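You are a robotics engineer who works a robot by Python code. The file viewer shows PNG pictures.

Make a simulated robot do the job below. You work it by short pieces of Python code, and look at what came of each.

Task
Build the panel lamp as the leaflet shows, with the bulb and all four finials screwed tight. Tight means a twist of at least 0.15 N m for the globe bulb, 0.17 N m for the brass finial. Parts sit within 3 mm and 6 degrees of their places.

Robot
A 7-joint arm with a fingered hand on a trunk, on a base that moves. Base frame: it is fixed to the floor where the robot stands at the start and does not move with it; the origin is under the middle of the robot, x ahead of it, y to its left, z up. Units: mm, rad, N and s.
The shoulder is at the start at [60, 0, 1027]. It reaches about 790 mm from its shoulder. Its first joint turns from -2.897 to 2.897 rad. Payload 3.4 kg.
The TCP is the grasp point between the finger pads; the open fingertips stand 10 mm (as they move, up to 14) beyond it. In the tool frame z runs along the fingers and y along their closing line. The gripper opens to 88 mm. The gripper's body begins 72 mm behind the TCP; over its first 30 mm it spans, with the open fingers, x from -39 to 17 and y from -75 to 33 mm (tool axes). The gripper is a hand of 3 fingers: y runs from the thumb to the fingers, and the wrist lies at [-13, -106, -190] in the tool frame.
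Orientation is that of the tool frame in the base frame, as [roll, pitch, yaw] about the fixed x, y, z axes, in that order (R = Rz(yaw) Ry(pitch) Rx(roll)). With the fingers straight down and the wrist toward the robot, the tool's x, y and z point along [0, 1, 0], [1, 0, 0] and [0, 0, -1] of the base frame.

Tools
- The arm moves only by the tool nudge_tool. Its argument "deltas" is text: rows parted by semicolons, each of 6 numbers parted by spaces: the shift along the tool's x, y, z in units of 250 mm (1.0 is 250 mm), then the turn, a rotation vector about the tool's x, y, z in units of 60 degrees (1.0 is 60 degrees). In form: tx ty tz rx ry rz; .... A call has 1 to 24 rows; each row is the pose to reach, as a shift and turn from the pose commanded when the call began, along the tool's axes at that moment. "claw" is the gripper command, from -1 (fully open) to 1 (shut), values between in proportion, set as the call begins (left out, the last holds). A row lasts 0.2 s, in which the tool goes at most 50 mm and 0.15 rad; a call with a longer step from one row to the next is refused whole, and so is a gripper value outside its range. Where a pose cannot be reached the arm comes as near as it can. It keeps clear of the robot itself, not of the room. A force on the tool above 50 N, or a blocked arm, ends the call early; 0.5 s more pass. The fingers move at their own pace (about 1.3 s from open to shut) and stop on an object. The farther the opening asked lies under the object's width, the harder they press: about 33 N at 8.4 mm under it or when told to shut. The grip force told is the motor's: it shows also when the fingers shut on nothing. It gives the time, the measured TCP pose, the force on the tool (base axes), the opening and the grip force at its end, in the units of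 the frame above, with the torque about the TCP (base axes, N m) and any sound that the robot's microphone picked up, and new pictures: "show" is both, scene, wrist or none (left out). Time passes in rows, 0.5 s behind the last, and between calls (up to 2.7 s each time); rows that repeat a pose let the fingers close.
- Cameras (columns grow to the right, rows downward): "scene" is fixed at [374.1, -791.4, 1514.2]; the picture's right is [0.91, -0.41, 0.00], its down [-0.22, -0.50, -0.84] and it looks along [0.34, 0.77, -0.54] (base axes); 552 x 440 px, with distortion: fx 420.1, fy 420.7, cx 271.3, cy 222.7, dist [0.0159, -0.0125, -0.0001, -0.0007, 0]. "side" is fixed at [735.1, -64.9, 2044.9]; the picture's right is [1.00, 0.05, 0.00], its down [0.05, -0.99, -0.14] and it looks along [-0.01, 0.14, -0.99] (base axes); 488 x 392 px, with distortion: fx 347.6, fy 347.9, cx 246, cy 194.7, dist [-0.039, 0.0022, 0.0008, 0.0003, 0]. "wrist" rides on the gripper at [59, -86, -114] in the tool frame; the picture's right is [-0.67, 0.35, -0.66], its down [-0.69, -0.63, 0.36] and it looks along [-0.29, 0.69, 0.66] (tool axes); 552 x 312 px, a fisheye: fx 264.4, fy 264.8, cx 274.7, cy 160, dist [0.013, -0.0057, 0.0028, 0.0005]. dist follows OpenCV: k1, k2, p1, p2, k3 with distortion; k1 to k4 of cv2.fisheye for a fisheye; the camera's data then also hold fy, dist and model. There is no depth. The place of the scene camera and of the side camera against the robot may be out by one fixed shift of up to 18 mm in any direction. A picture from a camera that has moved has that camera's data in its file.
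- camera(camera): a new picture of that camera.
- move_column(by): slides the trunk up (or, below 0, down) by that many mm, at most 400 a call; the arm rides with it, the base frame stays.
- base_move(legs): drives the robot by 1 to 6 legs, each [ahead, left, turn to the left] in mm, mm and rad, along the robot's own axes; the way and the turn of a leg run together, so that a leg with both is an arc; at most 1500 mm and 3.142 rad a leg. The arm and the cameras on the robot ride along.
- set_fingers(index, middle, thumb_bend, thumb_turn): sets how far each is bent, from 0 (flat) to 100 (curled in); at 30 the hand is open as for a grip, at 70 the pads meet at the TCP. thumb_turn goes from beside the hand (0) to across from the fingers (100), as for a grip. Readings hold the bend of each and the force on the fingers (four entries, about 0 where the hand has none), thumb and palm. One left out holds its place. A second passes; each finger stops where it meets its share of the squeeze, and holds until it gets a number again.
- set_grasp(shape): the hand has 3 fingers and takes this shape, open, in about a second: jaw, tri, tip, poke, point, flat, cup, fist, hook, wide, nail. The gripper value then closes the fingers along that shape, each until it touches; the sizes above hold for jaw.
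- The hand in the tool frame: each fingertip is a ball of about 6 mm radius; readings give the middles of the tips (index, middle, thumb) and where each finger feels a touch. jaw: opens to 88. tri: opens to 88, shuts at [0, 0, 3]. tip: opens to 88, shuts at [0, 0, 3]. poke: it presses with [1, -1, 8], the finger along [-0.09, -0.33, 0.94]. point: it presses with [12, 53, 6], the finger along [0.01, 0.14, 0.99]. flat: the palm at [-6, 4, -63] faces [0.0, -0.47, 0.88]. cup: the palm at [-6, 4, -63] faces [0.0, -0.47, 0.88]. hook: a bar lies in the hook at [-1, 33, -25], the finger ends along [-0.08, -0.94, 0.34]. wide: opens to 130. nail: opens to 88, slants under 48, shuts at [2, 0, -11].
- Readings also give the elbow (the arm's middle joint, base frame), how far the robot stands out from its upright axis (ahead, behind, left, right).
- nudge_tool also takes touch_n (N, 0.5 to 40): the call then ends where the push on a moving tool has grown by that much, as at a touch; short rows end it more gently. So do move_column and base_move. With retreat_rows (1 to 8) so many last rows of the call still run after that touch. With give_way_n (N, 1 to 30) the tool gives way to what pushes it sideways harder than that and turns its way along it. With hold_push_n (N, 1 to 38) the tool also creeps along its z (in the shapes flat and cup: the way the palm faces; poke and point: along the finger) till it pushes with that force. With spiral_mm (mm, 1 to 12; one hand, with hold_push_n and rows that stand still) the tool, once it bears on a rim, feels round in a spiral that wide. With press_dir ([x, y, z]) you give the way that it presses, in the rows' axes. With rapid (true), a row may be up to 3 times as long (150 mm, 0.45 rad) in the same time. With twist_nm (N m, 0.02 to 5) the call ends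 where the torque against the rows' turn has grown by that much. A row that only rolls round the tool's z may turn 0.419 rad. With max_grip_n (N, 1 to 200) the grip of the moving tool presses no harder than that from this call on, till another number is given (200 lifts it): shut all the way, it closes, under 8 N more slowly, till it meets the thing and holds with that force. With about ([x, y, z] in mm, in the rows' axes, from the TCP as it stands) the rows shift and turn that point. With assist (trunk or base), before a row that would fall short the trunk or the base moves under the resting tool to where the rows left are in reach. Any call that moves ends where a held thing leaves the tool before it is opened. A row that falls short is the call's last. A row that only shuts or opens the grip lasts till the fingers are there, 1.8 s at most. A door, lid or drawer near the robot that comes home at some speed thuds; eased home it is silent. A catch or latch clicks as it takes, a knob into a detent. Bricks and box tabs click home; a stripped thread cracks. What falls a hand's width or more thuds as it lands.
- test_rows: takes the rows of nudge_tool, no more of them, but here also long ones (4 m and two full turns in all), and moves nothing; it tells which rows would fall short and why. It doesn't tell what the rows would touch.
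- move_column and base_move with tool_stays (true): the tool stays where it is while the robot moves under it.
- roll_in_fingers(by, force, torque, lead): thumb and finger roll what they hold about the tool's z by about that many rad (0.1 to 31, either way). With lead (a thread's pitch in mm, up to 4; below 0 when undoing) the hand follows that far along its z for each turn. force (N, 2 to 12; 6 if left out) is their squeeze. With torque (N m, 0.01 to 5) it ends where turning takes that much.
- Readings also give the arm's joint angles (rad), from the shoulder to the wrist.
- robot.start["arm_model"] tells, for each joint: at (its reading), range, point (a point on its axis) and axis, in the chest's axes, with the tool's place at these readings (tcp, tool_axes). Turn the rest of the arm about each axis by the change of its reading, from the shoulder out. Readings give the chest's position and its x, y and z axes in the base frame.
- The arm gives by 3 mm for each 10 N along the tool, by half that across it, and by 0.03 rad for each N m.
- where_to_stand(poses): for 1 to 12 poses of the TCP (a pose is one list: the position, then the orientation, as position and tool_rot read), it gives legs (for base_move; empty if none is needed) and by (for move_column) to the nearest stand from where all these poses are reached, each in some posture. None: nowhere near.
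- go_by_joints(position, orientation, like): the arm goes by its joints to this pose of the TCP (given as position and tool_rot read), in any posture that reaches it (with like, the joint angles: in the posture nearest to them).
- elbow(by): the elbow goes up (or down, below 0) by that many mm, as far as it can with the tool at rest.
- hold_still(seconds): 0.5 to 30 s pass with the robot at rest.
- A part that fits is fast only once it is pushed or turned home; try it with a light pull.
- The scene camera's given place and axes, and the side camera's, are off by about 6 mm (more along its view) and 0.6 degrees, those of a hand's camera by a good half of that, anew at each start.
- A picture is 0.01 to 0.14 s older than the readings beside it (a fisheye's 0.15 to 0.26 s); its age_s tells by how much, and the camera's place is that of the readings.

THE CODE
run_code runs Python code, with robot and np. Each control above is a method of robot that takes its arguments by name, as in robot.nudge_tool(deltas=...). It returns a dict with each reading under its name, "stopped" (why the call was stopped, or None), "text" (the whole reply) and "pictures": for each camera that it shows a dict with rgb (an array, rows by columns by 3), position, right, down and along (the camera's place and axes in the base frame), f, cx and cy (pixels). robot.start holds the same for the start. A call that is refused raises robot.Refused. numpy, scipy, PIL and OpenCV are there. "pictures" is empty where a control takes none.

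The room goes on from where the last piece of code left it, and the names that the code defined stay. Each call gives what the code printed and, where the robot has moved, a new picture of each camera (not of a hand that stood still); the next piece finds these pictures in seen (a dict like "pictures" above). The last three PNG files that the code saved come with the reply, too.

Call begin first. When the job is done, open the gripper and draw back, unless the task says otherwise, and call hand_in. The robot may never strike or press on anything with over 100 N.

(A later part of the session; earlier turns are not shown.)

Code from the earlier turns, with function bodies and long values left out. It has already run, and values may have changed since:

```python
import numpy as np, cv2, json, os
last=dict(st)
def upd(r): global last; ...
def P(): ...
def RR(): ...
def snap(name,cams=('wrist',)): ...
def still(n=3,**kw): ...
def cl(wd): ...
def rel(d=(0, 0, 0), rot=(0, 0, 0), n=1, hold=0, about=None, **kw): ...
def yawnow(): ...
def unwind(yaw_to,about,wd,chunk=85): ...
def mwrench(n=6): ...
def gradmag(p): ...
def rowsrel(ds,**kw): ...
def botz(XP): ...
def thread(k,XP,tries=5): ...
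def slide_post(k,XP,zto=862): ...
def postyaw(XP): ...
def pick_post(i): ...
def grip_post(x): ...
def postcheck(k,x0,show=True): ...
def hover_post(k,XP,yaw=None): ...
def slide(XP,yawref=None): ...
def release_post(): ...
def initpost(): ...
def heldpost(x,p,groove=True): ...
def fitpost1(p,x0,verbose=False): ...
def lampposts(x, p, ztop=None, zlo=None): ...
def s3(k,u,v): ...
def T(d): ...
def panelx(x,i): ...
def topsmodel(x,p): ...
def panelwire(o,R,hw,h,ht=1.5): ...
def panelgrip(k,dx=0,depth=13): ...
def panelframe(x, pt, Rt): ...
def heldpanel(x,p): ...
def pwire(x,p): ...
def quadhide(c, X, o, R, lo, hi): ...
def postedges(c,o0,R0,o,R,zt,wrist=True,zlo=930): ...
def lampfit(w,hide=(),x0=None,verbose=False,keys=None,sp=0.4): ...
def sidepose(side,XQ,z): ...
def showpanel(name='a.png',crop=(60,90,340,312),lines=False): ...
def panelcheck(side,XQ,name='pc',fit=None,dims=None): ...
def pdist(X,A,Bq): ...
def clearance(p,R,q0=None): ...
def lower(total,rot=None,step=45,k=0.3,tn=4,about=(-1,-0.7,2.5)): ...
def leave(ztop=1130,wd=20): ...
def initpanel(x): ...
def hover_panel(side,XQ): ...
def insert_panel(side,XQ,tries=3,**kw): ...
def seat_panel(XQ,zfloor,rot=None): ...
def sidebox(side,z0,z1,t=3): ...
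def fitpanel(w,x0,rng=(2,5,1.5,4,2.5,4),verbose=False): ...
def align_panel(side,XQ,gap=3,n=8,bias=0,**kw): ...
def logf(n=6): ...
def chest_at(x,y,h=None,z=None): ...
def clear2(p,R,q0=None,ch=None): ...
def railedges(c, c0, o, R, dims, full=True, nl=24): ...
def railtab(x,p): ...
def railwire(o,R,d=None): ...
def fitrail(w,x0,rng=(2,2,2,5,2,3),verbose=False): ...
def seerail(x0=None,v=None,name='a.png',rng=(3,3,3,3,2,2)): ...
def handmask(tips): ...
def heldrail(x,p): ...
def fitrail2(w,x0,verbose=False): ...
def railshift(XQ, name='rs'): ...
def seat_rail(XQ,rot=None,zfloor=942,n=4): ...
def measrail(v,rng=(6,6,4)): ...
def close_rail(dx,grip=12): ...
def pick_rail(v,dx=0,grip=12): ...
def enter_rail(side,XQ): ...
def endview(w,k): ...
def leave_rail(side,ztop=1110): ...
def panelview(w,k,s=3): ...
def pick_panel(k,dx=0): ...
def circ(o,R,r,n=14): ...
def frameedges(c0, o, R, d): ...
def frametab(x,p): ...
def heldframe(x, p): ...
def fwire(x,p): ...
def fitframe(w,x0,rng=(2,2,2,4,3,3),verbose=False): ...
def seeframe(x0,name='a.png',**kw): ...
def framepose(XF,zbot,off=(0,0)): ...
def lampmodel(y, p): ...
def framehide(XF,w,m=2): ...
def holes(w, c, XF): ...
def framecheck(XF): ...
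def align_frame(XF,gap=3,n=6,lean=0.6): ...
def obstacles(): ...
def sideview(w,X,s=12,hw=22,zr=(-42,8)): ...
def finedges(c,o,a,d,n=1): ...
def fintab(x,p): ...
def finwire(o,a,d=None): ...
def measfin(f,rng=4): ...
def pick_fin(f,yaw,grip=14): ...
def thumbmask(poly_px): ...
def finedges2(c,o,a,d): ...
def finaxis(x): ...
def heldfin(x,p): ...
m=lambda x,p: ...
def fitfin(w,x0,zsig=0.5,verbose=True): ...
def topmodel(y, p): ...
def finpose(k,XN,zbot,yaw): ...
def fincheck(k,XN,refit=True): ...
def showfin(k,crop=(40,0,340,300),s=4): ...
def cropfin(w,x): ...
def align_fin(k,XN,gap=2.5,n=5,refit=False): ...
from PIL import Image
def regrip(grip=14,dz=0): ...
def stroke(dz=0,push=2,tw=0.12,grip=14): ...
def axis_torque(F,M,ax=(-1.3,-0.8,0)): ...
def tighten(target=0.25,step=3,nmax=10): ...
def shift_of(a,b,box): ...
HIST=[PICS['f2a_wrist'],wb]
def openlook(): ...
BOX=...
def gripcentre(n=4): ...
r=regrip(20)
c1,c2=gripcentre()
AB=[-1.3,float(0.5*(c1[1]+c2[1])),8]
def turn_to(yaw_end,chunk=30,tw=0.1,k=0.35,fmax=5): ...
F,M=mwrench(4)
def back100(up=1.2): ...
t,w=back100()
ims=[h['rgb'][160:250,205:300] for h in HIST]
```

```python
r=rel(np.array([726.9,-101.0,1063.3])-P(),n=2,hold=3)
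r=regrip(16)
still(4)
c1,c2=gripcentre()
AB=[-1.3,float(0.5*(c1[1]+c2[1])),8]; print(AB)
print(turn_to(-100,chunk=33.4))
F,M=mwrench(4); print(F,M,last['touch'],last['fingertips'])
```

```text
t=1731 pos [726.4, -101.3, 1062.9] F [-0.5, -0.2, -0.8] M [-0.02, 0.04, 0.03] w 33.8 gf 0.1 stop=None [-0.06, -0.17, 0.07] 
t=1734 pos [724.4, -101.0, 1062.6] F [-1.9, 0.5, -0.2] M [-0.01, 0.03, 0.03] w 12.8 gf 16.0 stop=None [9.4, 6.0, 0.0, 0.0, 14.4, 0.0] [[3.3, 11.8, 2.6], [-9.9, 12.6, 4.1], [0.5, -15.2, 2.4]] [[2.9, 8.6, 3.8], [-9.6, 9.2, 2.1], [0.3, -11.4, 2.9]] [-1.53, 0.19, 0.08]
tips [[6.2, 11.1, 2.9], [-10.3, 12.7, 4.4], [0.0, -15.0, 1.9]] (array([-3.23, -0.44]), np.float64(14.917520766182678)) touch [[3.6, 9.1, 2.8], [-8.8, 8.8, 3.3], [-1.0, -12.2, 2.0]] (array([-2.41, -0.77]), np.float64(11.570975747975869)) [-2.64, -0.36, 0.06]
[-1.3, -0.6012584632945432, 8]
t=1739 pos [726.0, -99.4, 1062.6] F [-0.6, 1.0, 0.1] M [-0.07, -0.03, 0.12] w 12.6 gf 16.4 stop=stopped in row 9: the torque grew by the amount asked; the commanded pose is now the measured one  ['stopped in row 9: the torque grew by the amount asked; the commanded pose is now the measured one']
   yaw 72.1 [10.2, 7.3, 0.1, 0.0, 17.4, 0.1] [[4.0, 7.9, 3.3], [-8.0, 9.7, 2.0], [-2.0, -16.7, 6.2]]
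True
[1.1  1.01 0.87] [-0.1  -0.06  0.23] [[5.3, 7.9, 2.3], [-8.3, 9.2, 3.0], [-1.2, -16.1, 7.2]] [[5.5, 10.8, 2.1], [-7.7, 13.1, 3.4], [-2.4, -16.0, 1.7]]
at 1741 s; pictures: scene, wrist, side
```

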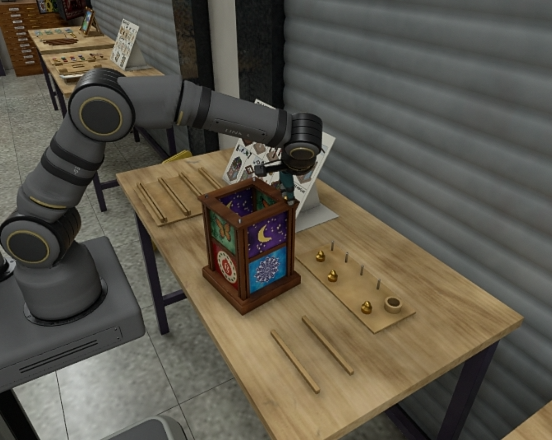

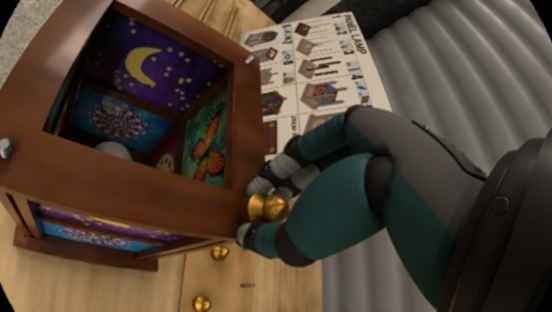

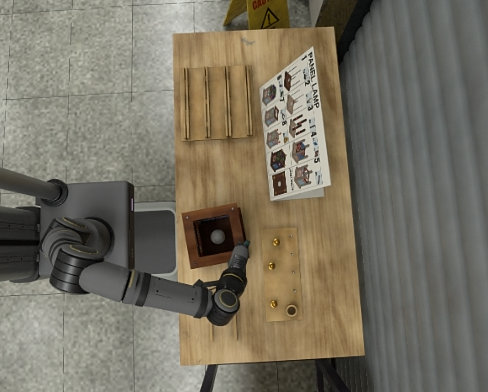

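```python
t,w=back100(1.4)
print([ (nm,shift_of(HIST[4],w,box)[0].tolist()) for nm,box in dict(BOX,matfin=(205,282,225,298),stick=(8,245,20,270)).items()],P(),HIST[4]['tcp'])
r=rel(np.array([726.9,-101.0,1064.0])-P(),n=1,hold=3)
r=regrip(16)
still(4)
c1,c2=gripcentre()
```

```text
t=1744 pos [725.7, -98.2, 1065.1] F [0.7, 0.3, 1.7] M [-0.01, -0.02, -0.02] w 35.2 gf 0.0 stop=None  
t=1747 pos [724.8, -99.8, 1063.9] F [0.2, 0.1, -0.3] M [0.0, -0.02, 0.0] w 35.2 gf 0.1 stop=None  
[('fin', [2.25, 3.75]), ('rodNR', [-1.25, 1.25]), ('rodFL', [1.75, 1.0]), ('corner', [0.75, 1.75]), ('edge', [1.0, 4.0]), ('matfin', [0.25, 1.25]), ('stick', [-1.0, 2.25])] [ 724.6  -99.7 1063.8] [ 728.47 -101.48 1065.33]
t=1748 pos [727.8, -102.3, 1064.7] F [0.3, -0.4, 0.3] M [-0.01, 0.02, 0.01] w 35.2 gf 0.0 stop=None [-0.29, 0.03, 0.0] 
t=1750 pos [727.8, -101.2, 1062.8] F [1.1, 0.3, -0.4] M [0.0, 0.03, -0.04] w 13.6 gf 16.0 stop=None [11.9, 3.9, 0.1, 0.0, 15.3, 0.0] [[6.8, 12.6, 4.0], [-9.3, 13.0, 3.3], [-1.0, -14.8, 2.2]] [[6.0, 10.5, 4.5], [-7.2, 9.4, 0.9], [0.1, -10.4, 2.7]] [0.26, 0.68, -0.13]
tips [[4.7, 13.4, 4.2], [-9.3, 13.0, 3.3], [-0.1, -14.9, 1.5]] (array([-1.93, -0.05]), np.float64(14.986509689492335)) touch [[4.9, 10.5, 3.9], [-6.9, 9.9, 1.2], [1.0, -11.8, 2.3]] (array([-0.51, -0.05]), np.float64(11.846094062889048)) [-0.44, 1.27, 0.21]
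at 1753 s; pictures: scene, wrist, side
```

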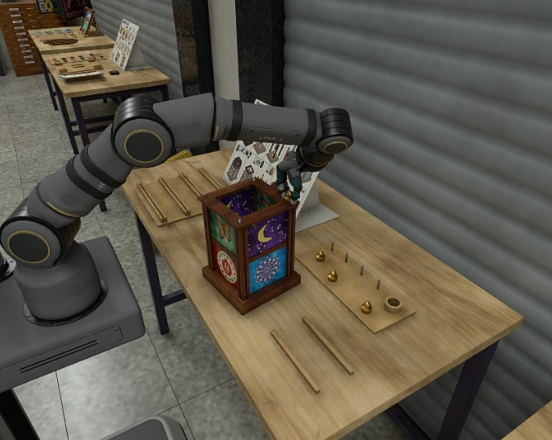

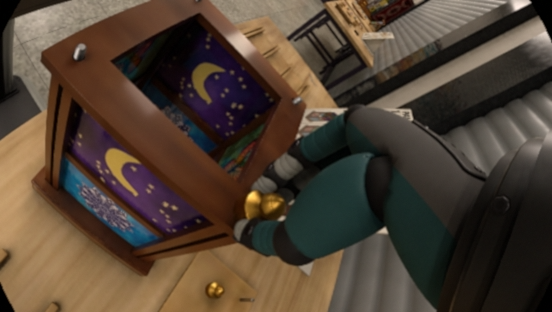

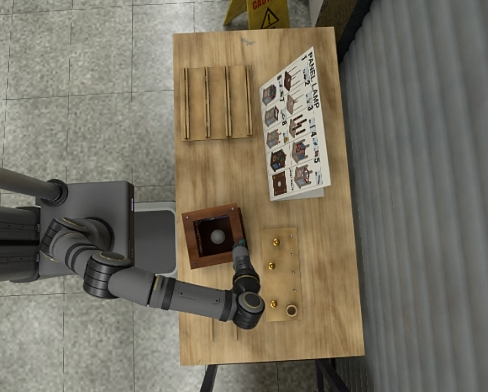

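```python
AB=[-1.3,-0.2,8]
print(turn_to(-100,chunk=33.4))
F,M=mwrench(4); print(F,M,last['touch'],last['fingertips'])
```

```text
t=1756 pos [727.3, -100.4, 1063.6] F [-2.3, 0.5, -0.2] M [0.0, 0.02, 0.0] w 14.2 gf 15.8 stop=None [-1.08, 0.08, -0.01] 
   yaw 66.8 [12.8, 4.0, 0.0, 0.1, 16.7, 0.1] [[3.1, 9.7, 2.6], [-6.9, 9.9, 0.7], [-0.3, -12.8, 2.8]]
t=1758 pos [727.3, -100.1, 1065.3] F [1.6, -0.5, 0.4] M [-0.04, 0.07, 0.07] w 13.6 gf 15.9 stop=None [0.15, -0.46, 0.26] 
   yaw 33.2 [13.7, 3.6, 0.0, 0.0, 19.3, 0.0] [[3.0, 10.0, 3.3], [-7.8, 9.5, 1.3], [0.0, -12.5, 2.5]]
t=1761 pos [728.1, -98.3, 1063.8] F [-2.0, -1.5, 0.1] M [0.02, -0.03, -0.01] w 13.6 gf 15.8 stop=None [-0.28, -2.27, 0.04] 
   yaw -0.1 [12.6, 4.0, 0.0, 0.1, 18.6, 0.1] [[2.8, 10.4, 3.3], [-8.4, 10.0, 0.9], [-0.7, -12.1, 2.2]]
t=1763 pos [727.8, -100.5, 1064.6] F [-2.8, -2.9, -0.7] M [0.01, -0.01, 0.02] w 12.6 gf 16.1 stop=None [-3.38, -3.28, -0.18] 
   yaw -34.1 [12.7, 4.2, 0.0, 0.0, 17.1, 0.0] [[4.2, 10.2, 4.3], [-6.6, 8.4, 0.7], [2.1, -11.5, 2.4]]
t=1766 pos [728.1, -101.5, 1063.6] F [-1.6, 0.3, 0.0] M [0.08, -0.01, 0.03] w 12.7 gf 15.9 stop=None [-1.48, -0.12, 0.08] 
   yaw -66.9 [12.0, 4.1, 0.0, 0.1, 17.8, 0.0] [[4.8, 9.5, 2.5], [-8.3, 8.8, 1.4], [1.1, -13.1, 2.7]]
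t=1769 pos [729.4, -101.4, 1063.7] F [0.0, 2.4, 0.1] M [0.12, -0.04, 0.09] w 12.7 gf 15.9 stop=None [-0.75, 2.52, -0.12] 
   yaw -100.3 [12.7, 3.3, 0.0, 0.0, 19.3, 0.0] [[4.0, 10.0, 2.5], [-6.5, 8.9, 1.4], [-1.2, -13.0, 2.8]]
False
[ 0.06  2.67 -0.04] [ 0.07 -0.04  0.09] [[3.8, 10.4, 2.7], [-7.6, 8.4, 0.8], [0.7, -12.6, 2.2]] [[5.1, 13.1, 3.4], [-10.5, 12.2, 3.1], [0.1, -16.5, 3.4]]
at 1771 s; pictures: scene, wrist, side
```

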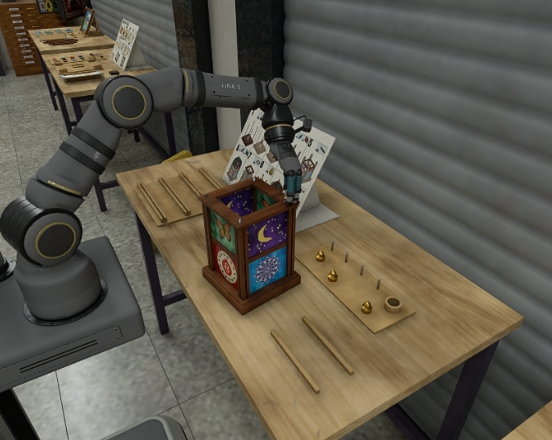

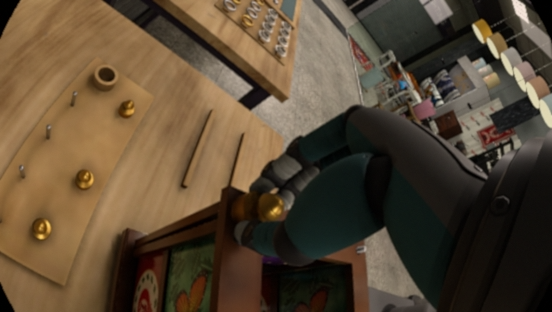

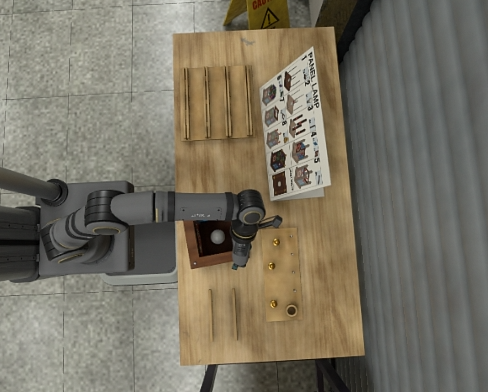

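```python
print(last['joint angles'])
tighten(0.24,3,6)
```

```text
[-0.325, 0.702, -0.382, 1.134, -0.41, 1.59, 1.878]
yaw -103.1 tq 0.100 [-2.3  4.   0. ] [ 0.06 -0.02  0.1 ] 16.1 [11.2, 3.6, 0.1, 0.0, 18.9, 0.0] [[3.8, 10.1, 2.6], [-7.6, 9.5, 1.4], [-0.7, -13.1, 2.7]] [[5.4, 12.0, 4.1], [-10.5, 12.2, 3.1], [-0.8, -16.4, 3.0]] [] None
yaw -105.9 tq 0.095 [-0.7  3.4 -0. ] [ 0.02 -0.01  0.09] 16.1 [11.7, 3.5, 0.0, 0.1, 18.4, 0.0] [[3.7, 10.1, 3.7], [-7.2, 8.7, 1.6], [-0.2, -13.4, 3.3]] [[5.4, 12.0, 4.1], [-10.5, 12.2, 3.1], [-0.8, -16.4, 3.0]] [] None
yaw -109.1 tq 0.106 [-1.   3.7  0. ] [ 0.04 -0.02  0.1 ] 15.9 [12.3, 3.3, 0.0, 0.0, 19.7, 0.1] [[4.2, 9.9, 2.7], [-7.1, 9.0, 1.1], [0.5, -12.2, 2.8]] [[5.4, 12.0, 4.1], [-10.5, 12.2, 3.1], [-1.6, -17.0, 1.7]] [] None
yaw -112.2 tq 0.132 [-1.6  4.  -0.1] [ 0.03 -0.04  0.13] 16.1 [12.4, 3.4, 0.0, 0.0, 19.2, 0.1] [[3.9, 9.5, 3.1], [-7.2, 8.4, 1.6], [-0.8, -13.0, 3.7]] [[5.4, 12.0, 4.1], [-10.5, 12.2, 3.1], [-1.6, -17.0, 1.7]] [] None
yaw -114.8 tq 0.116 [-1.   3.7  0.1] [ 0.05 -0.03  0.11] 16.1 [12.6, 3.2, 0.1, 0.0, 19.1, 0.0] [[4.2, 9.6, 3.1], [-7.6, 9.1, 1.3], [-0.2, -12.7, 3.3]] [[5.4, 12.0, 4.1], [-10.5, 12.2, 3.1], [-1.6, -17.0, 1.7]] [] None
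yaw -118.1 tq 0.104 [-1.  4.  0.] [ 0.02 -0.03  0.1 ] 16.0 [11.8, 3.6, 0.0, 0.0, 19.0, 0.0] [[4.1, 9.7, 2.7], [-7.4, 8.7, 0.9], [0.0, -13.0, 3.4]] [[5.4, 12.0, 4.1], [-10.5, 12.2, 3.1], [-1.6, -17.0, 1.7]] [] None
at 1792 s; pictures: scene, wrist, side
```

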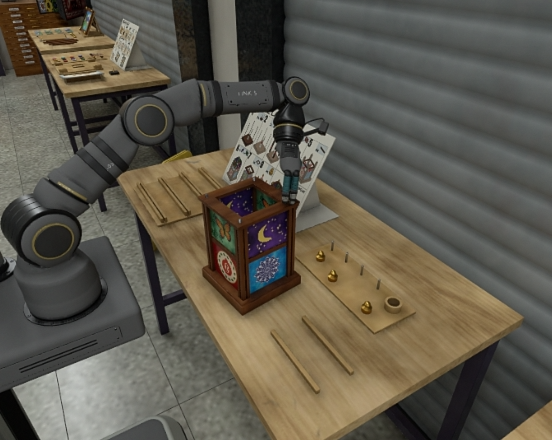

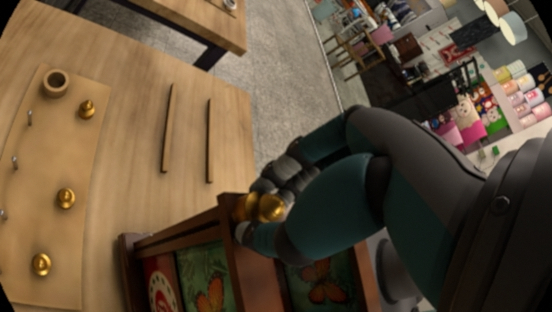

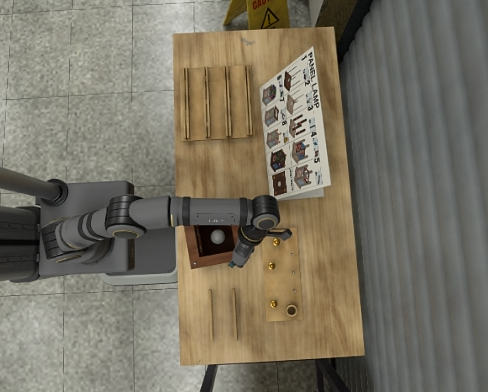

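```python
t,w=back100(1.2)
for ref in (HIST[0],HIST[4],HIST[5]):
    print([ (nm,shift_of(ref,w,box)[0].tolist()) for nm,box in BOX.items()])
print(np.mean([upd(robot.hold_still(seconds=0.5))['position'] for i in range(3)],0))
ims=[h['rgb'][160:250,205:300] for h in HIST[-4:]]
Image.fromarray(np.hstack(ims)).resize((95*len(ims)*4,90*4),Image.LANCZOS).save('a.png')
```

```text
t=1796 pos [728.1, -103.8, 1065.7] F [-0.9, 0.9, -0.5] M [0.01, 0.02, 0.01] w 34.8 gf 0.1 stop=None  
t=1800 pos [727.3, -101.1, 1063.8] F [0.3, 0.5, 0.5] M [0.02, 0.0, 0.05] w 35.5 gf 0.1 stop=None  
t=1803 pos [725.2, -102.2, 1065.0] F [-0.1, -0.3, 0.2] M [0.02, 0.01, -0.01] w 35.5 gf 0.0 stop=None  
t=1805 pos [724.1, -101.9, 1065.0] F [0.0, -0.1, -0.1] M [0.04, -0.01, 0.02] w 35.5 gf 0.2 stop=None  
[('fin', [0.0, 1.75]), ('rodNR', [8.0, -5.75]), ('rodFL', [3.75, 5.0]), ('corner', [4.75, 2.0]), ('edge', [3.0, 0.25])]
[('fin', [2.75, 2.0]), ('rodNR', [3.0, 4.0]), ('rodFL', [2.75, 1.5]), ('corner', [3.25, 2.0]), ('edge', [4.0, 2.5])]
[('fin', [0.25, -1.5]), ('rodNR', [4.25, 2.75]), ('rodFL', [0.75, 0.75]), ('corner', [2.5, 0.25]), ('edge', [3.0, -1.5])]
[ 724.2 -102.  1065.1]
at 1807 s; pictures: scene, wrist, side, a.png
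```

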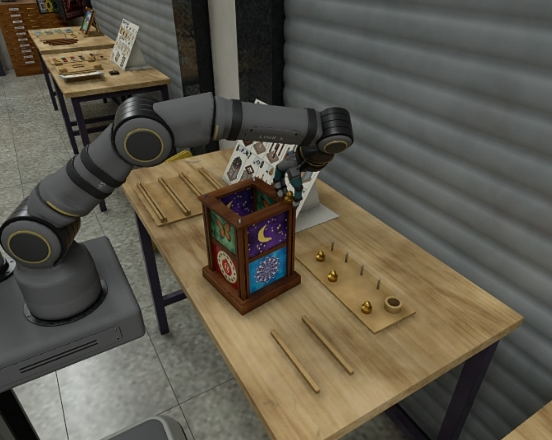

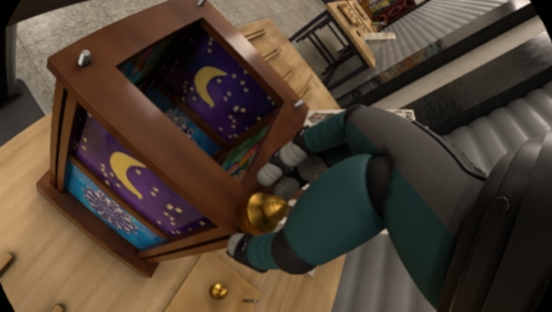

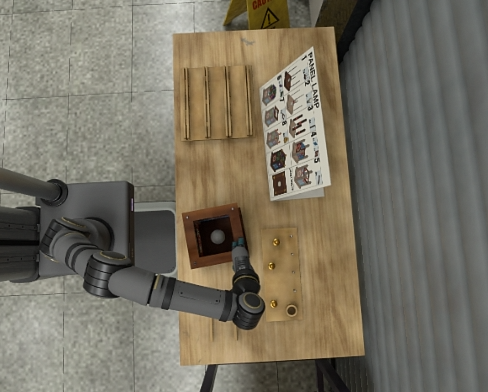

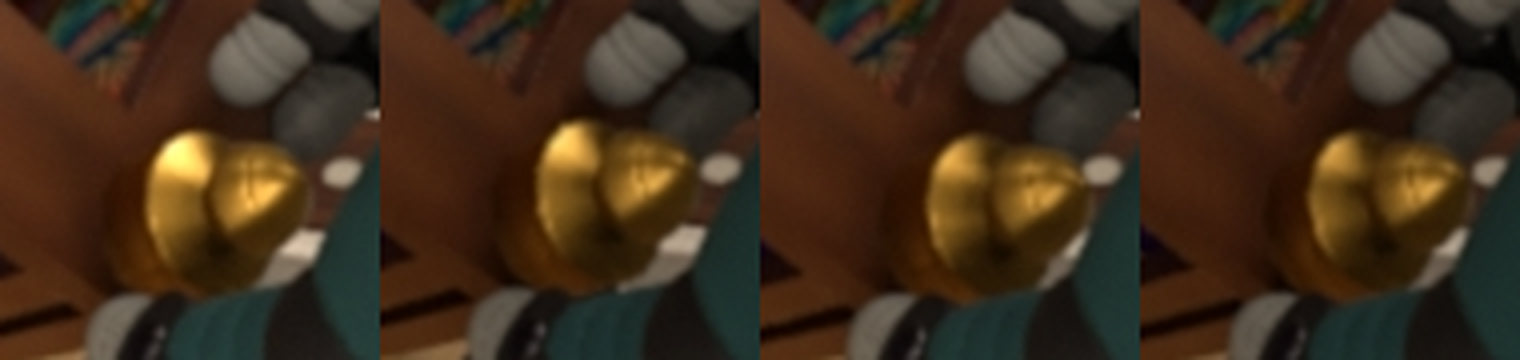

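```python
r=rel([1.5,0.5,-1.0],n=1,hold=3)
r=regrip(20)
still(4)
c1,c2=gripcentre()
AB=[-1.3,float(0.5*(c1[1]+c2[1])),8]; print(AB)
tighten(0.24,3,7)
```

```text
t=1808 pos [728.4, -101.8, 1064.4] F [-0.2, 0.5, 1.1] M [-0.01, 0.0, 0.01] w 35.5 gf 0.1 stop=None [0.18, -0.37, 0.04] 
t=1810 pos [728.1, -102.1, 1063.9] F [-1.3, -0.4, 0.4] M [-0.05, -0.02, 0.01] w 16.9 gf 14.3 stop=None [7.2, 5.2, 0.0, 0.1, 11.6, 0.0] [[4.9, 13.9, 3.0], [-9.2, 14.2, 2.7], [1.2, -13.8, 1.8]] [[2.7, 12.5, 2.3], [-8.2, 11.8, 2.1], [-0.3, -10.1, 1.4]] [-0.7, -0.05, 0.07]
tips [[4.9, 13.9, 3.0], [-9.4, 13.8, 3.1], [0.1, -13.2, 2.2]] (array([-2.09,  1.17]), np.float64(14.527794818159883)) touch [[3.4, 11.8, 2.1], [-8.2, 10.6, 1.8], [-1.0, -10.2, 2.1]] (array([-1.31,  1.28]), np.float64(11.536176971111798)) [-1.5, -0.19, -0.04]
[-1.3, 1.2233606925210878, 8]
yaw 97.3 tq 0.040 [-3.5 -0.1  0. ] [-0.03  0.01  0.04] 20.1 [11.2, 8.0, 0.1, 0.1, 17.7, 0.0] [[4.2, 10.9, 2.3], [-8.9, 10.8, 2.5], [-1.0, -9.6, 2.3]] [[4.7, 13.5, 3.4], [-10.8, 13.8, 2.2], [-0.3, -13.0, 2.3]] [] None
yaw 94.0 tq 0.064 [-3.8  0.7  0.1] [-0.04  0.    0.06] 20.4 [11.1, 8.1, 0.0, 0.0, 16.9, 0.0] [[3.8, 11.3, 2.5], [-9.1, 11.3, 2.9], [-1.1, -9.5, 1.3]] [[4.7, 14.2, 3.2], [-10.8, 13.8, 2.2], [0.2, -13.7, 2.0]] [] None
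yaw 91.2 tq 0.102 [-3.1  0.5  0. ] [-0.   -0.01  0.1 ] 20.5 [11.4, 8.0, 0.0, 0.1, 16.9, 0.1] [[4.4, 11.2, 1.5], [-8.9, 11.3, 3.4], [-1.0, -10.4, 0.5]] [[4.4, 13.0, 2.6], [-10.8, 13.8, 2.2], [0.2, -13.7, 2.0]] [] None
yaw 88.1 tq 0.100 [-3.1  0.6  0.1] [-0.06  0.01  0.1 ] 20.2 [11.3, 8.5, 0.0, 0.0, 16.1, 0.0] [[4.3, 11.2, 1.6], [-8.6, 11.7, 3.1], [-0.9, -9.4, 2.7]] [[4.4, 13.0, 2.6], [-10.8, 13.8, 2.2], [0.2, -13.7, 2.0]] [] None
yaw 85.2 tq 0.044 [-1.9  1.4 -0.1] [ 0.06 -0.02  0.04] 20.2 [8.5, 7.5, 0.1, 0.1, 15.0, 0.0] [[4.3, 10.3, 4.2], [-7.1, 10.1, 8.6], [1.4, -9.5, 1.8]] [[4.1, 10.0, 2.1], [-9.8, 11.5, 2.2], [1.1, -10.9, 1.4]] [] None
yaw 82.3 tq 0.024 [-1.4  2.9 -0.1] [ 0.09 -0.04  0.03] 20.3 [8.3, 9.5, 0.0, 0.1, 15.2, 0.1] [[4.3, 10.8, 4.9], [-7.6, 11.1, 8.1], [-0.8, -10.6, 2.0]] [[5.4, 9.9, 1.9], [-10.0, 12.2, 3.4], [1.1, -10.9, 1.4]] [] None
yaw 79.3 tq 0.105 [-2.4  2.9 -0.1] [0.1  0.   0.11] 19.7 [8.6, 9.8, 0.0, 0.1, 16.0, 0.0] [[2.8, 10.5, 4.8], [-7.0, 10.6, 8.0], [-0.8, -10.1, 1.1]] [[5.4, 9.9, 1.9], [-10.0, 12.2, 3.4], [-0.2, -10.7, 2.1]] [] None
at 1838 s; pictures: scene, wrist, side
```

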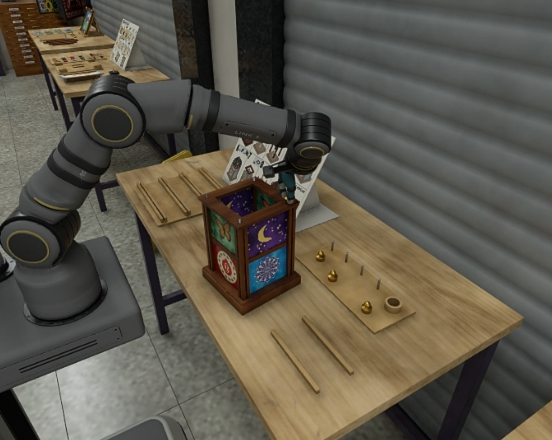

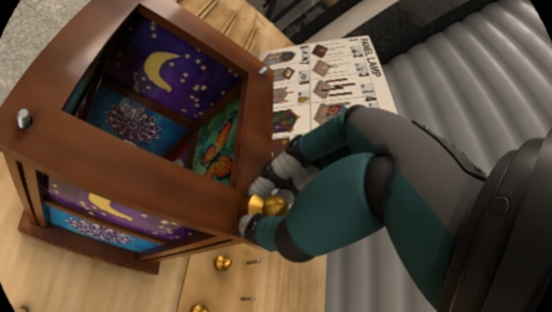

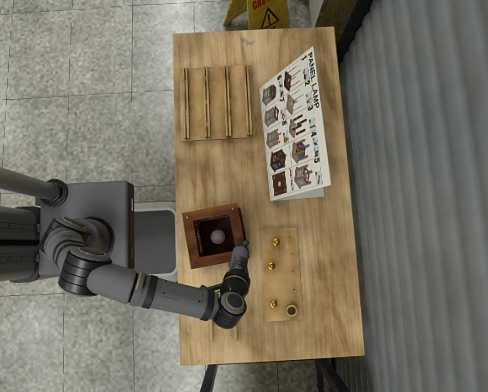

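```python
still(4,claw=cl(33)); rel([0,0,1.0],hold=1)
print(unwind(120,[-1.3,0,8],33), last['joint angles'])
upd(robot.hold_still(seconds=0.5)); w=snap('nc')
x,M1=fitfin(w,np.array([-1.3,-0.8,13,1.5,0.5]),zsig=0.3,verbose=True); print(x)
X2,e,rv=fincheck('FR',x,refit=False); showfin('FR',crop=(170,140,350,290),s=6)
print(RR().T@e)
```

```text
t=1840 pos [726.4, -102.6, 1066.1] F [-0.4, 0.4, 0.4] M [0.0, 0.02, 0.02] w 33.7 gf 0.0 stop=None  
t=1843 pos [726.7, -104.1, 1065.0] F [-0.6, 0.4, 0.2] M [-0.01, -0.05, 0.0] w 33.7 gf 0.1 stop=None  
False [0.391, 0.984, 0.237, 0.623, 0.394, 1.943, -2.152]
fit [-2.1   0.74 12.82  1.89  6.59] +- [0.46 0.47 0.4  1.29 1.56] n 37 med 0.11 px
[-2.1   0.74 12.82  1.89  6.59]
XN [-2.1   0.74 12.82  1.89  6.59] cam [ 0.47 -1.06 -2.02] n 171 | need [0.39 0.07 7.55] turn [ 1.3 -4.5  0. ]
[-0.64  0.27 -7.52]
at 1843 s; pictures: scene, wrist, side, a.png
```

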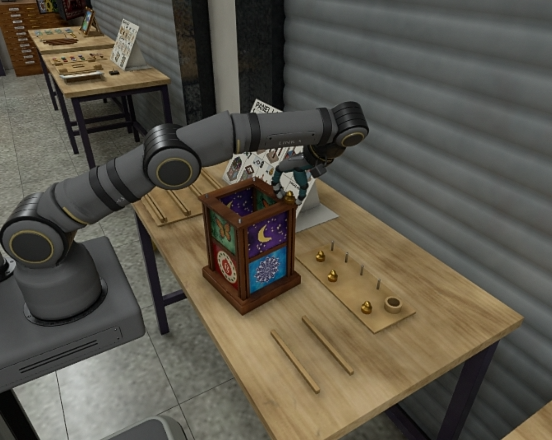

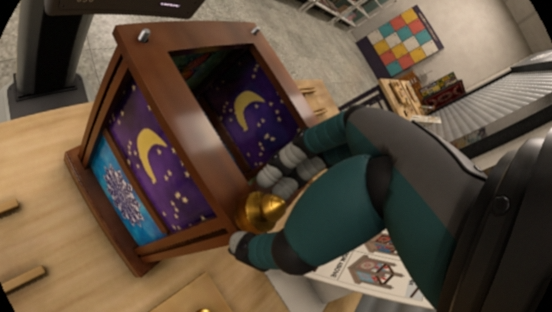

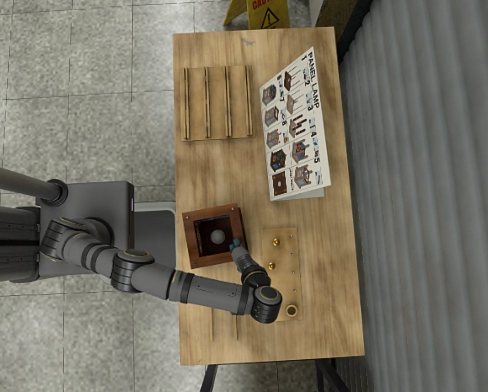

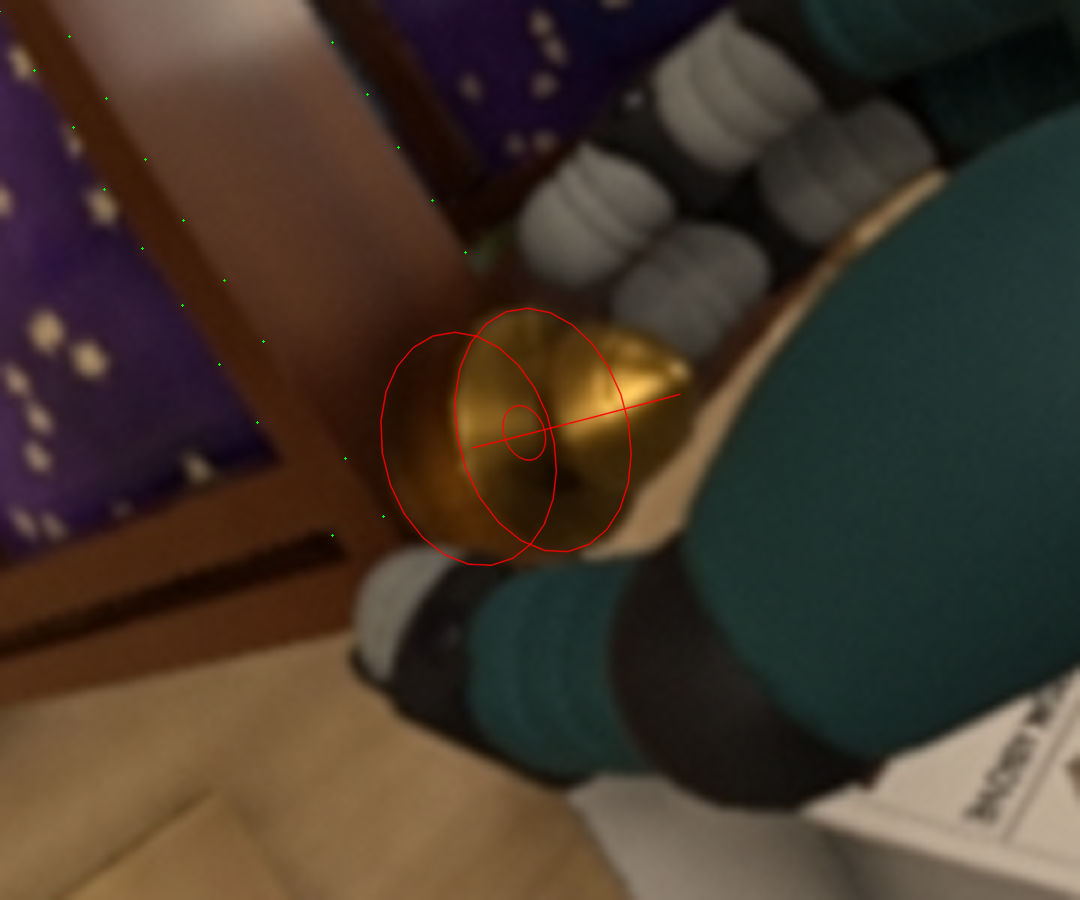

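```python
rel(RR()@np.array([-0.8,0.8,0]),hold=2)
r=rel([0,0,-5],n=10,touch_n=1.2); print(r['finger forces'],r.get('touch'))
r=rel([0,0,0.6],hold=3); print(r['finger forces'],r.get('touch'))
r=regrip(20)
still(4)
c1,c2=gripcentre()
AB=[-1.3,float(0.5*(c1[1]+c2[1])),8]; print(AB)
F,M=mwrench(4); print(F,M)
```

```text
t=1844 pos [727.1, -102.3, 1065.4] F [0.5, 0.1, -0.1] M [0.02, 0.0, 0.0] w 33.7 gf 0.0 stop=None [-0.31, -0.3, -0.41] 
t=1847 pos [728.2, -101.0, 1061.6] F [1.2, 0.6, 3.1] M [0.01, 0.04, -0.01] w 33.1 gf 0.1 stop=stopped in row 10: the force on the tool changed by as much as was asked; the commanded pose now lies on the row's line, as far along as the tool got  ["stopped in row 10: the force on the tool changed by as much as was asked; the commanded pose now lies on the row's line, as far along as the tool got"]
[2.8, 0.0, 0.1, 0.0, 0.1, 0.1] [[6.0, 23.0, 9.9], None, None]
t=1848 pos [727.0, -100.5, 1062.9] F [-0.8, 0.0, 0.0] M [0.03, 0.03, 0.0] w 34.2 gf 0.2 stop=None [-0.26, -0.12, 0.43] 
[0.0, 0.0, 0.0, 0.1, 0.1, 0.0] None
t=1850 pos [726.7, -101.0, 1063.0] F [-1.6, -1.5, 0.4] M [-0.08, -0.01, 0.03] w 15.0 gf 16.2 stop=None [10.3, 5.0, 0.1, 0.0, 15.6, 0.1] [[5.2, 12.2, 2.9], [-10.2, 12.2, 2.9], [0.6, -13.9, 1.3]] [[3.3, 10.3, 3.4], [-6.9, 9.7, 2.0], [-1.2, -11.6, 3.9]] [-0.43, -0.21, 0.1]
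tips [[5.2, 12.2, 2.9], [-9.1, 12.4, 2.8], [0.6, -13.9, 1.3]] (array([-2.12,  0.04]), np.float64(14.198296005241723)) touch [[3.9, 10.0, 2.7], [-7.4, 11.3, 2.9], [-0.8, -11.9, 3.0]] (array([-3.04,  0.03]), np.float64(12.106002317852777)) [-0.81, -1.62, 0.67]
[-1.3, 0.033089780242466914, 8]
[-0.89 -1.71  0.75] [-0.03 -0.02 -0.02]
at 1856 s; pictures: scene, wrist, side
```

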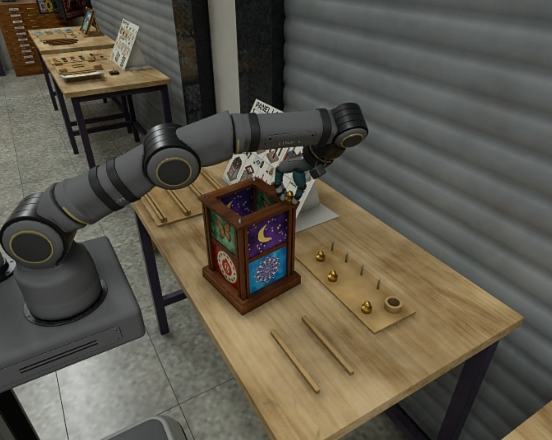

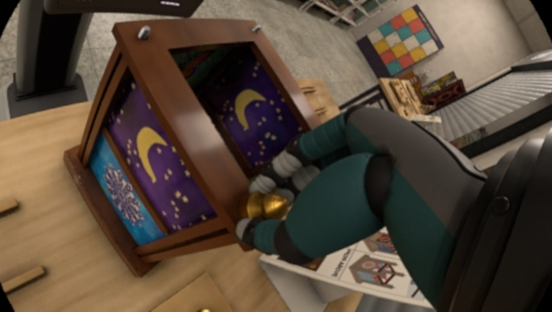

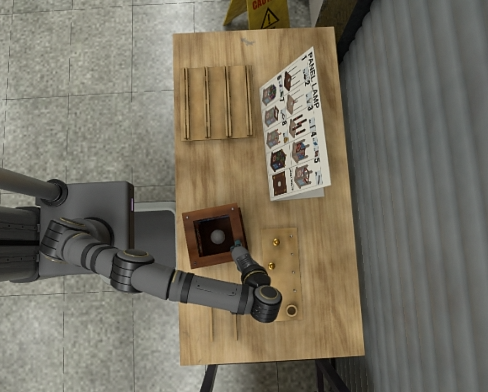

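```python
tighten(0.24,3,9)
```

```text
yaw 116.8 tq -0.014 [-0.6 -2.4  1.1] [-0.   -0.   -0.02] 19.3 [11.2, 8.4, 0.0, 0.0, 20.3, 0.0] [[5.2, 8.5, 3.3], [-7.0, 10.9, 4.7], [-1.1, -11.2, 2.2]] [[6.1, 10.5, 2.8], [-9.4, 12.8, 3.7], [-1.0, -14.0, 1.9]] [] None
yaw 114.4 tq 0.070 [-2.2 -2.2  0.4] [0.01 0.   0.07] 19.7 [13.9, 7.4, 0.0, 0.1, 19.4, 0.0] [[4.4, 10.3, 2.9], [-7.5, 11.3, 3.7], [-0.3, -11.0, 1.8]] [[4.9, 11.1, 3.0], [-9.6, 13.3, 2.9], [-1.0, -14.0, 1.9]] [] None
yaw 111.3 tq 0.132 [-3.2 -1.9  0.9] [-0.01  0.01  0.13] 20.3 [14.5, 7.6, 0.0, 0.1, 18.8, 0.1] [[4.2, 9.7, 3.0], [-6.3, 11.7, 4.8], [-2.2, -10.6, 2.2]] [[4.9, 11.1, 3.0], [-9.6, 13.3, 2.9], [-1.0, -14.0, 1.9]] [] None
yaw 108.4 tq 0.145 [-0.7 -3.   0.8] [0.04 0.02 0.14] 20.6 [15.1, 8.1, 0.0, 0.1, 19.3, 0.0] [[3.9, 10.2, 3.3], [-7.5, 11.8, 5.5], [-0.6, -11.2, 2.5]] [[4.9, 11.1, 3.0], [-8.3, 12.7, 2.8], [-1.4, -14.1, 1.5]] [] None
yaw 105.2 tq 0.086 [-3.3 -1.8  1.2] [0.01 0.01 0.08] 20.2 [10.9, 7.2, 0.1, 0.0, 17.9, 0.0] [[3.2, 10.0, 4.4], [-7.8, 11.1, 8.8], [-0.5, -11.7, 3.7]] [[5.5, 9.3, 3.0], [-10.1, 13.0, 3.0], [0.6, -11.7, 1.4]] [] None
yaw 102.3 tq 0.117 [-3.5 -2.2  0.7] [-0.    0.01  0.11] 19.4 [11.6, 7.2, 0.1, 0.1, 20.3, 0.1] [[2.2, 10.4, 4.9], [-6.7, 11.5, 10.1], [-0.2, -11.7, 3.0]] [[5.5, 9.3, 3.0], [-9.3, 12.4, 4.2], [-1.6, -11.7, 2.0]] [] None
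yaw 99.5 tq 0.204 [-2.3 -1.9  0.8] [0.03 0.   0.2 ] 20.2 [15.2, 6.1, 0.1, 0.0, 20.5, 0.1] [[3.2, 10.2, 4.8], [-5.9, 10.7, 9.1], [-0.1, -11.4, 4.0]] [[5.5, 9.6, 2.4], [-10.1, 11.6, 3.4], [-0.4, -11.8, 2.4]] [] None
yaw 96.3 tq 0.189 [-2.  -2.6  0.5] [ 0.01 -0.01  0.18] 14.0 [13.6, 9.3, 0.0, 0.0, 15.4, 0.0] [[2.9, 9.9, 5.3], [-6.1, 10.5, 9.9], [0.4, -12.7, 5.6]] [[5.5, 9.6, 2.4], [-10.8, 11.1, 2.9], [-0.7, -11.8, 1.3]] [] None
yaw 93.4 tq 0.060 [-1.4 -1.   0.4] [-0.02 -0.03  0.06] 16.4 [10.9, 6.5, 0.0, 0.0, 15.3, 0.1] [[4.2, 9.7, 5.5], [-6.9, 10.2, 10.3], [1.1, -13.8, 7.1]] [[6.1, 8.1, 3.1], [-9.4, 12.1, 3.9], [-2.2, -12.2, 2.7]] [] None
at 1890 s; pictures: scene, wrist, side
```

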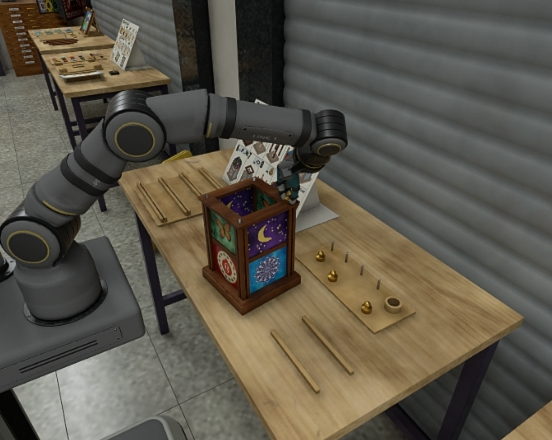

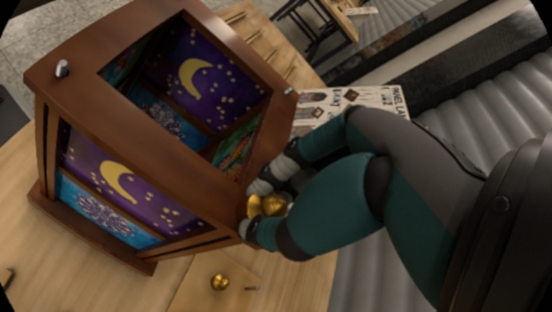

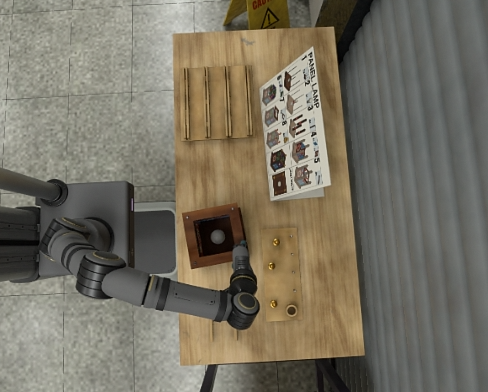

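```python
still(4,claw=cl(33)); rel([0,0,0.6],hold=1)
print(unwind(106,[-1.3,0,8],33), P())
def avg(n=5):
    T=[];C=[];Fg=[];Wd=[];B=[]
    for i in range(n):
        r=upd(robot.hold_still(seconds=0.5)); T.append(r['fingertips']); Fg.append(r['finger forces']); Wd.append(r['grip_width']); B.append(r['bend'])
        C.append([c if c is not None else [np.nan]*3 for c in (r.get('touch') or [None]*3)])
    print('w %.1f gf %.1f'%(np.mean(Wd),r['gripper_force']),'ff',np.mean(Fg,0).round(1)[[0,1,4]],'tips',np.mean(T,0).round(1).tolist(),'touch',np.mean(C,0).round(1).tolist(),np.mean(B,0),r['mean force'])
for g in (1.5,3,6,9,12):
    still(14 if g==1.5 else 5,claw=1,max_grip_n=g); avg(4)
```

```text
t=1892 pos [725.4, -100.0, 1062.8] F [-0.3, 0.3, 0.1] M [-0.02, 0.0, 0.02] w 33.6 gf 0.0 stop=None  
t=1894 pos [727.7, -100.4, 1063.6] F [-0.2, -0.3, 0.3] M [-0.01, 0.0, 0.0] w 33.6 gf 0.0 stop=None  
False [ 727.7 -100.4 1063.6]
w 16.1 gf 0.9 ff [1.  1.2 1.5] tips [[4.8, 14.7, 4.3], [-10.1, 13.2, 4.2], [0.0, -16.6, 3.3]] touch [[2.9, 9.8, 4.1], [-6.1, 9.8, 3.1], [-0.2, -12.1, 3.2]] [ 62.  63.  62. 100.] [1.11, 0.38, 1.33]
w 17.1 gf 3.1 ff [1.8 1.4 2.6] tips [[4.9, 14.2, 3.2], [-9.3, 12.5, 3.2], [0.0, -16.6, 3.3]] touch [[3.1, 10.0, 3.2], [-5.8, 10.0, 3.2], [0.0, -11.6, 1.9]] [ 62.  64.  61. 100.] [0.51, 0.42, -0.11]
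w 16.5 gf 4.3 ff [3.4 2.7 4. ] tips [[4.9, 14.2, 3.2], [-8.9, 13.9, 3.5], [0.0, -16.6, 3.3]] touch [[2.9, 9.8, 2.9], [-5.8, 10.0, 3.1], [-0.3, -11.9, 1.7]] [ 63.  64.  61. 100.] [0.49, 0.9, 0.49]
w 16.4 gf 6.2 ff [4.1 2.8 5.6] tips [[6.5, 13.3, 3.0], [-8.9, 13.9, 3.5], [-0.3, -15.8, 2.9]] touch [[3.0, 10.3, 2.9], [-5.7, 9.7, 3.0], [0.2, -12.2, 2.4]] [ 64.  64.  61. 100.] [0.55, 1.06, 0.1]
w 16.8 gf 9.0 ff [6.  3.1 7.4] tips [[6.5, 13.3, 3.0], [-8.9, 13.9, 3.5], [1.2, -16.3, 2.0]] touch [[2.9, 9.8, 3.1], [-5.8, 10.0, 2.8], [1.2, -11.7, 1.8]] [ 64.  64.  61. 100.] [0.55, 0.54, -0.18]
at 1912 s; pictures: scene, wrist, side
```

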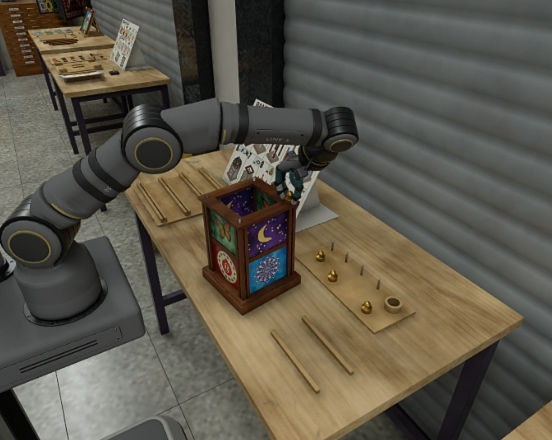

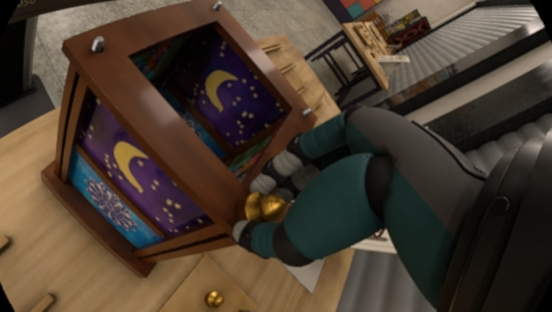

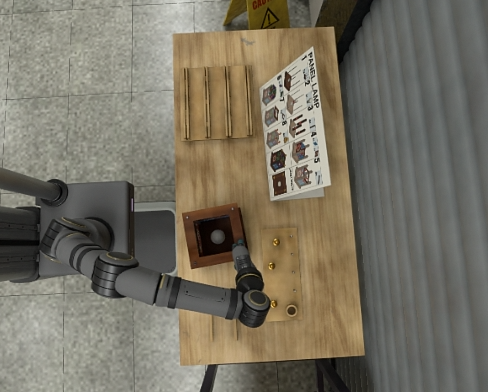

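```python
AB=[-1.3,-0.5,8]
tighten(0.24,3,5)
still(5,claw=1,max_grip_n=15); avg(3)
tighten(0.24,3,3)
```

```text
yaw 103.2 tq 0.047 [0.3 1.8 0.2] [ 0.01 -0.01  0.05] 8.6 [6.3, 3.3, 0.1, 0.0, 6.8, 0.0] [[3.1, 9.8, 3.4], [-6.3, 10.6, 3.4], [-0.5, -12.3, 2.3]] [[6.5, 13.3, 3.0], [-8.9, 13.9, 3.5], [0.6, -16.3, 2.3]] [] None
yaw 99.9 tq 0.081 [0.9 1.7 0.1] [ 0.02 -0.    0.08] 12.3 [8.5, 4.3, 0.1, 0.1, 10.4, 0.0] [[2.8, 10.9, 2.1], [-6.6, 9.9, 3.5], [0.1, -10.9, 2.0]] [[6.5, 13.3, 3.0], [-8.7, 13.0, 3.8], [0.3, -14.8, 1.3]] [] None
yaw 97.3 tq 0.109 [1.3 1.5 0. ] [-0.    0.    0.11] 12.5 [9.4, 4.1, 0.0, 0.0, 10.9, 0.0] [[4.0, 9.5, 3.3], [-8.1, 8.8, 1.7], [1.4, -11.5, 2.2]] [[6.5, 13.3, 3.0], [-10.6, 12.7, 3.3], [-0.8, -16.2, 1.9]] [] None
yaw 94.0 tq 0.108 [ 2.   2.1 -0.1] [-0.    0.02  0.11] 12.0 [9.1, 3.5, 0.0, 0.0, 11.2, 0.0] [[4.8, 9.9, 2.8], [-7.6, 9.8, 1.6], [0.4, -11.6, 1.2]] [[6.5, 13.3, 3.0], [-10.6, 12.7, 3.3], [-0.8, -16.2, 1.9]] [] None
yaw 91.2 tq 0.130 [1.8 1.8 0.1] [ 0.01 -0.01  0.13] 11.5 [9.1, 4.2, 0.0, 0.1, 11.1, 0.0] [[3.5, 10.3, 2.7], [-7.2, 9.1, 3.2], [1.4, -11.7, 2.4]] [[4.3, 13.1, 3.9], [-9.1, 12.1, 2.5], [-0.8, -16.2, 1.9]] [] None
w 15.1 gf 15.2 ff [10.7  5.3 13.5] tips [[4.3, 13.1, 3.9], [-7.9, 11.9, 3.9], [-0.8, -16.2, 1.9]] touch [[3.9, 10.1, 3.0], [-5.9, 8.9, 3.1], [0.5, -12.2, 2.0]] [ 64.  64.  62. 100.] [3.45, 0.69, 0.02]
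yaw 88.0 tq 0.127 [3.8 1.6 0.1] [-0.01 -0.02  0.13] 15.8 [10.7, 5.6, 0.0, 0.0, 13.9, 0.1] [[4.4, 10.1, 2.2], [-5.9, 8.8, 3.3], [0.9, -12.1, 2.1]] [[5.3, 13.0, 3.4], [-7.9, 11.9, 3.9], [-0.8, -16.2, 1.9]] [] None
yaw 85.4 tq 0.161 [ 2.4 -0.8  0.2] [ 0.01 -0.02  0.16] 15.3 [9.9, 3.6, 0.0, 0.0, 14.8, 0.0] [[3.8, 9.6, 2.9], [-7.4, 7.5, 2.9], [1.4, -11.5, 2.0]] [[5.3, 13.0, 3.4], [-10.4, 11.7, 3.3], [-0.8, -16.2, 1.9]] [] None
yaw 82.1 tq 0.119 [ 4.2 -0.6  0.2] [-0.02 -0.    0.12] 14.8 [9.8, 4.5, 0.0, 0.1, 13.8, 0.0] [[3.4, 9.3, 2.7], [-6.5, 7.7, 3.3], [-0.1, -13.3, 2.3]] [[4.5, 12.8, 2.6], [-8.8, 10.6, 3.0], [-0.8, -16.2, 1.9]] [] None
at 1943 s; pictures: scene, wrist, side
```

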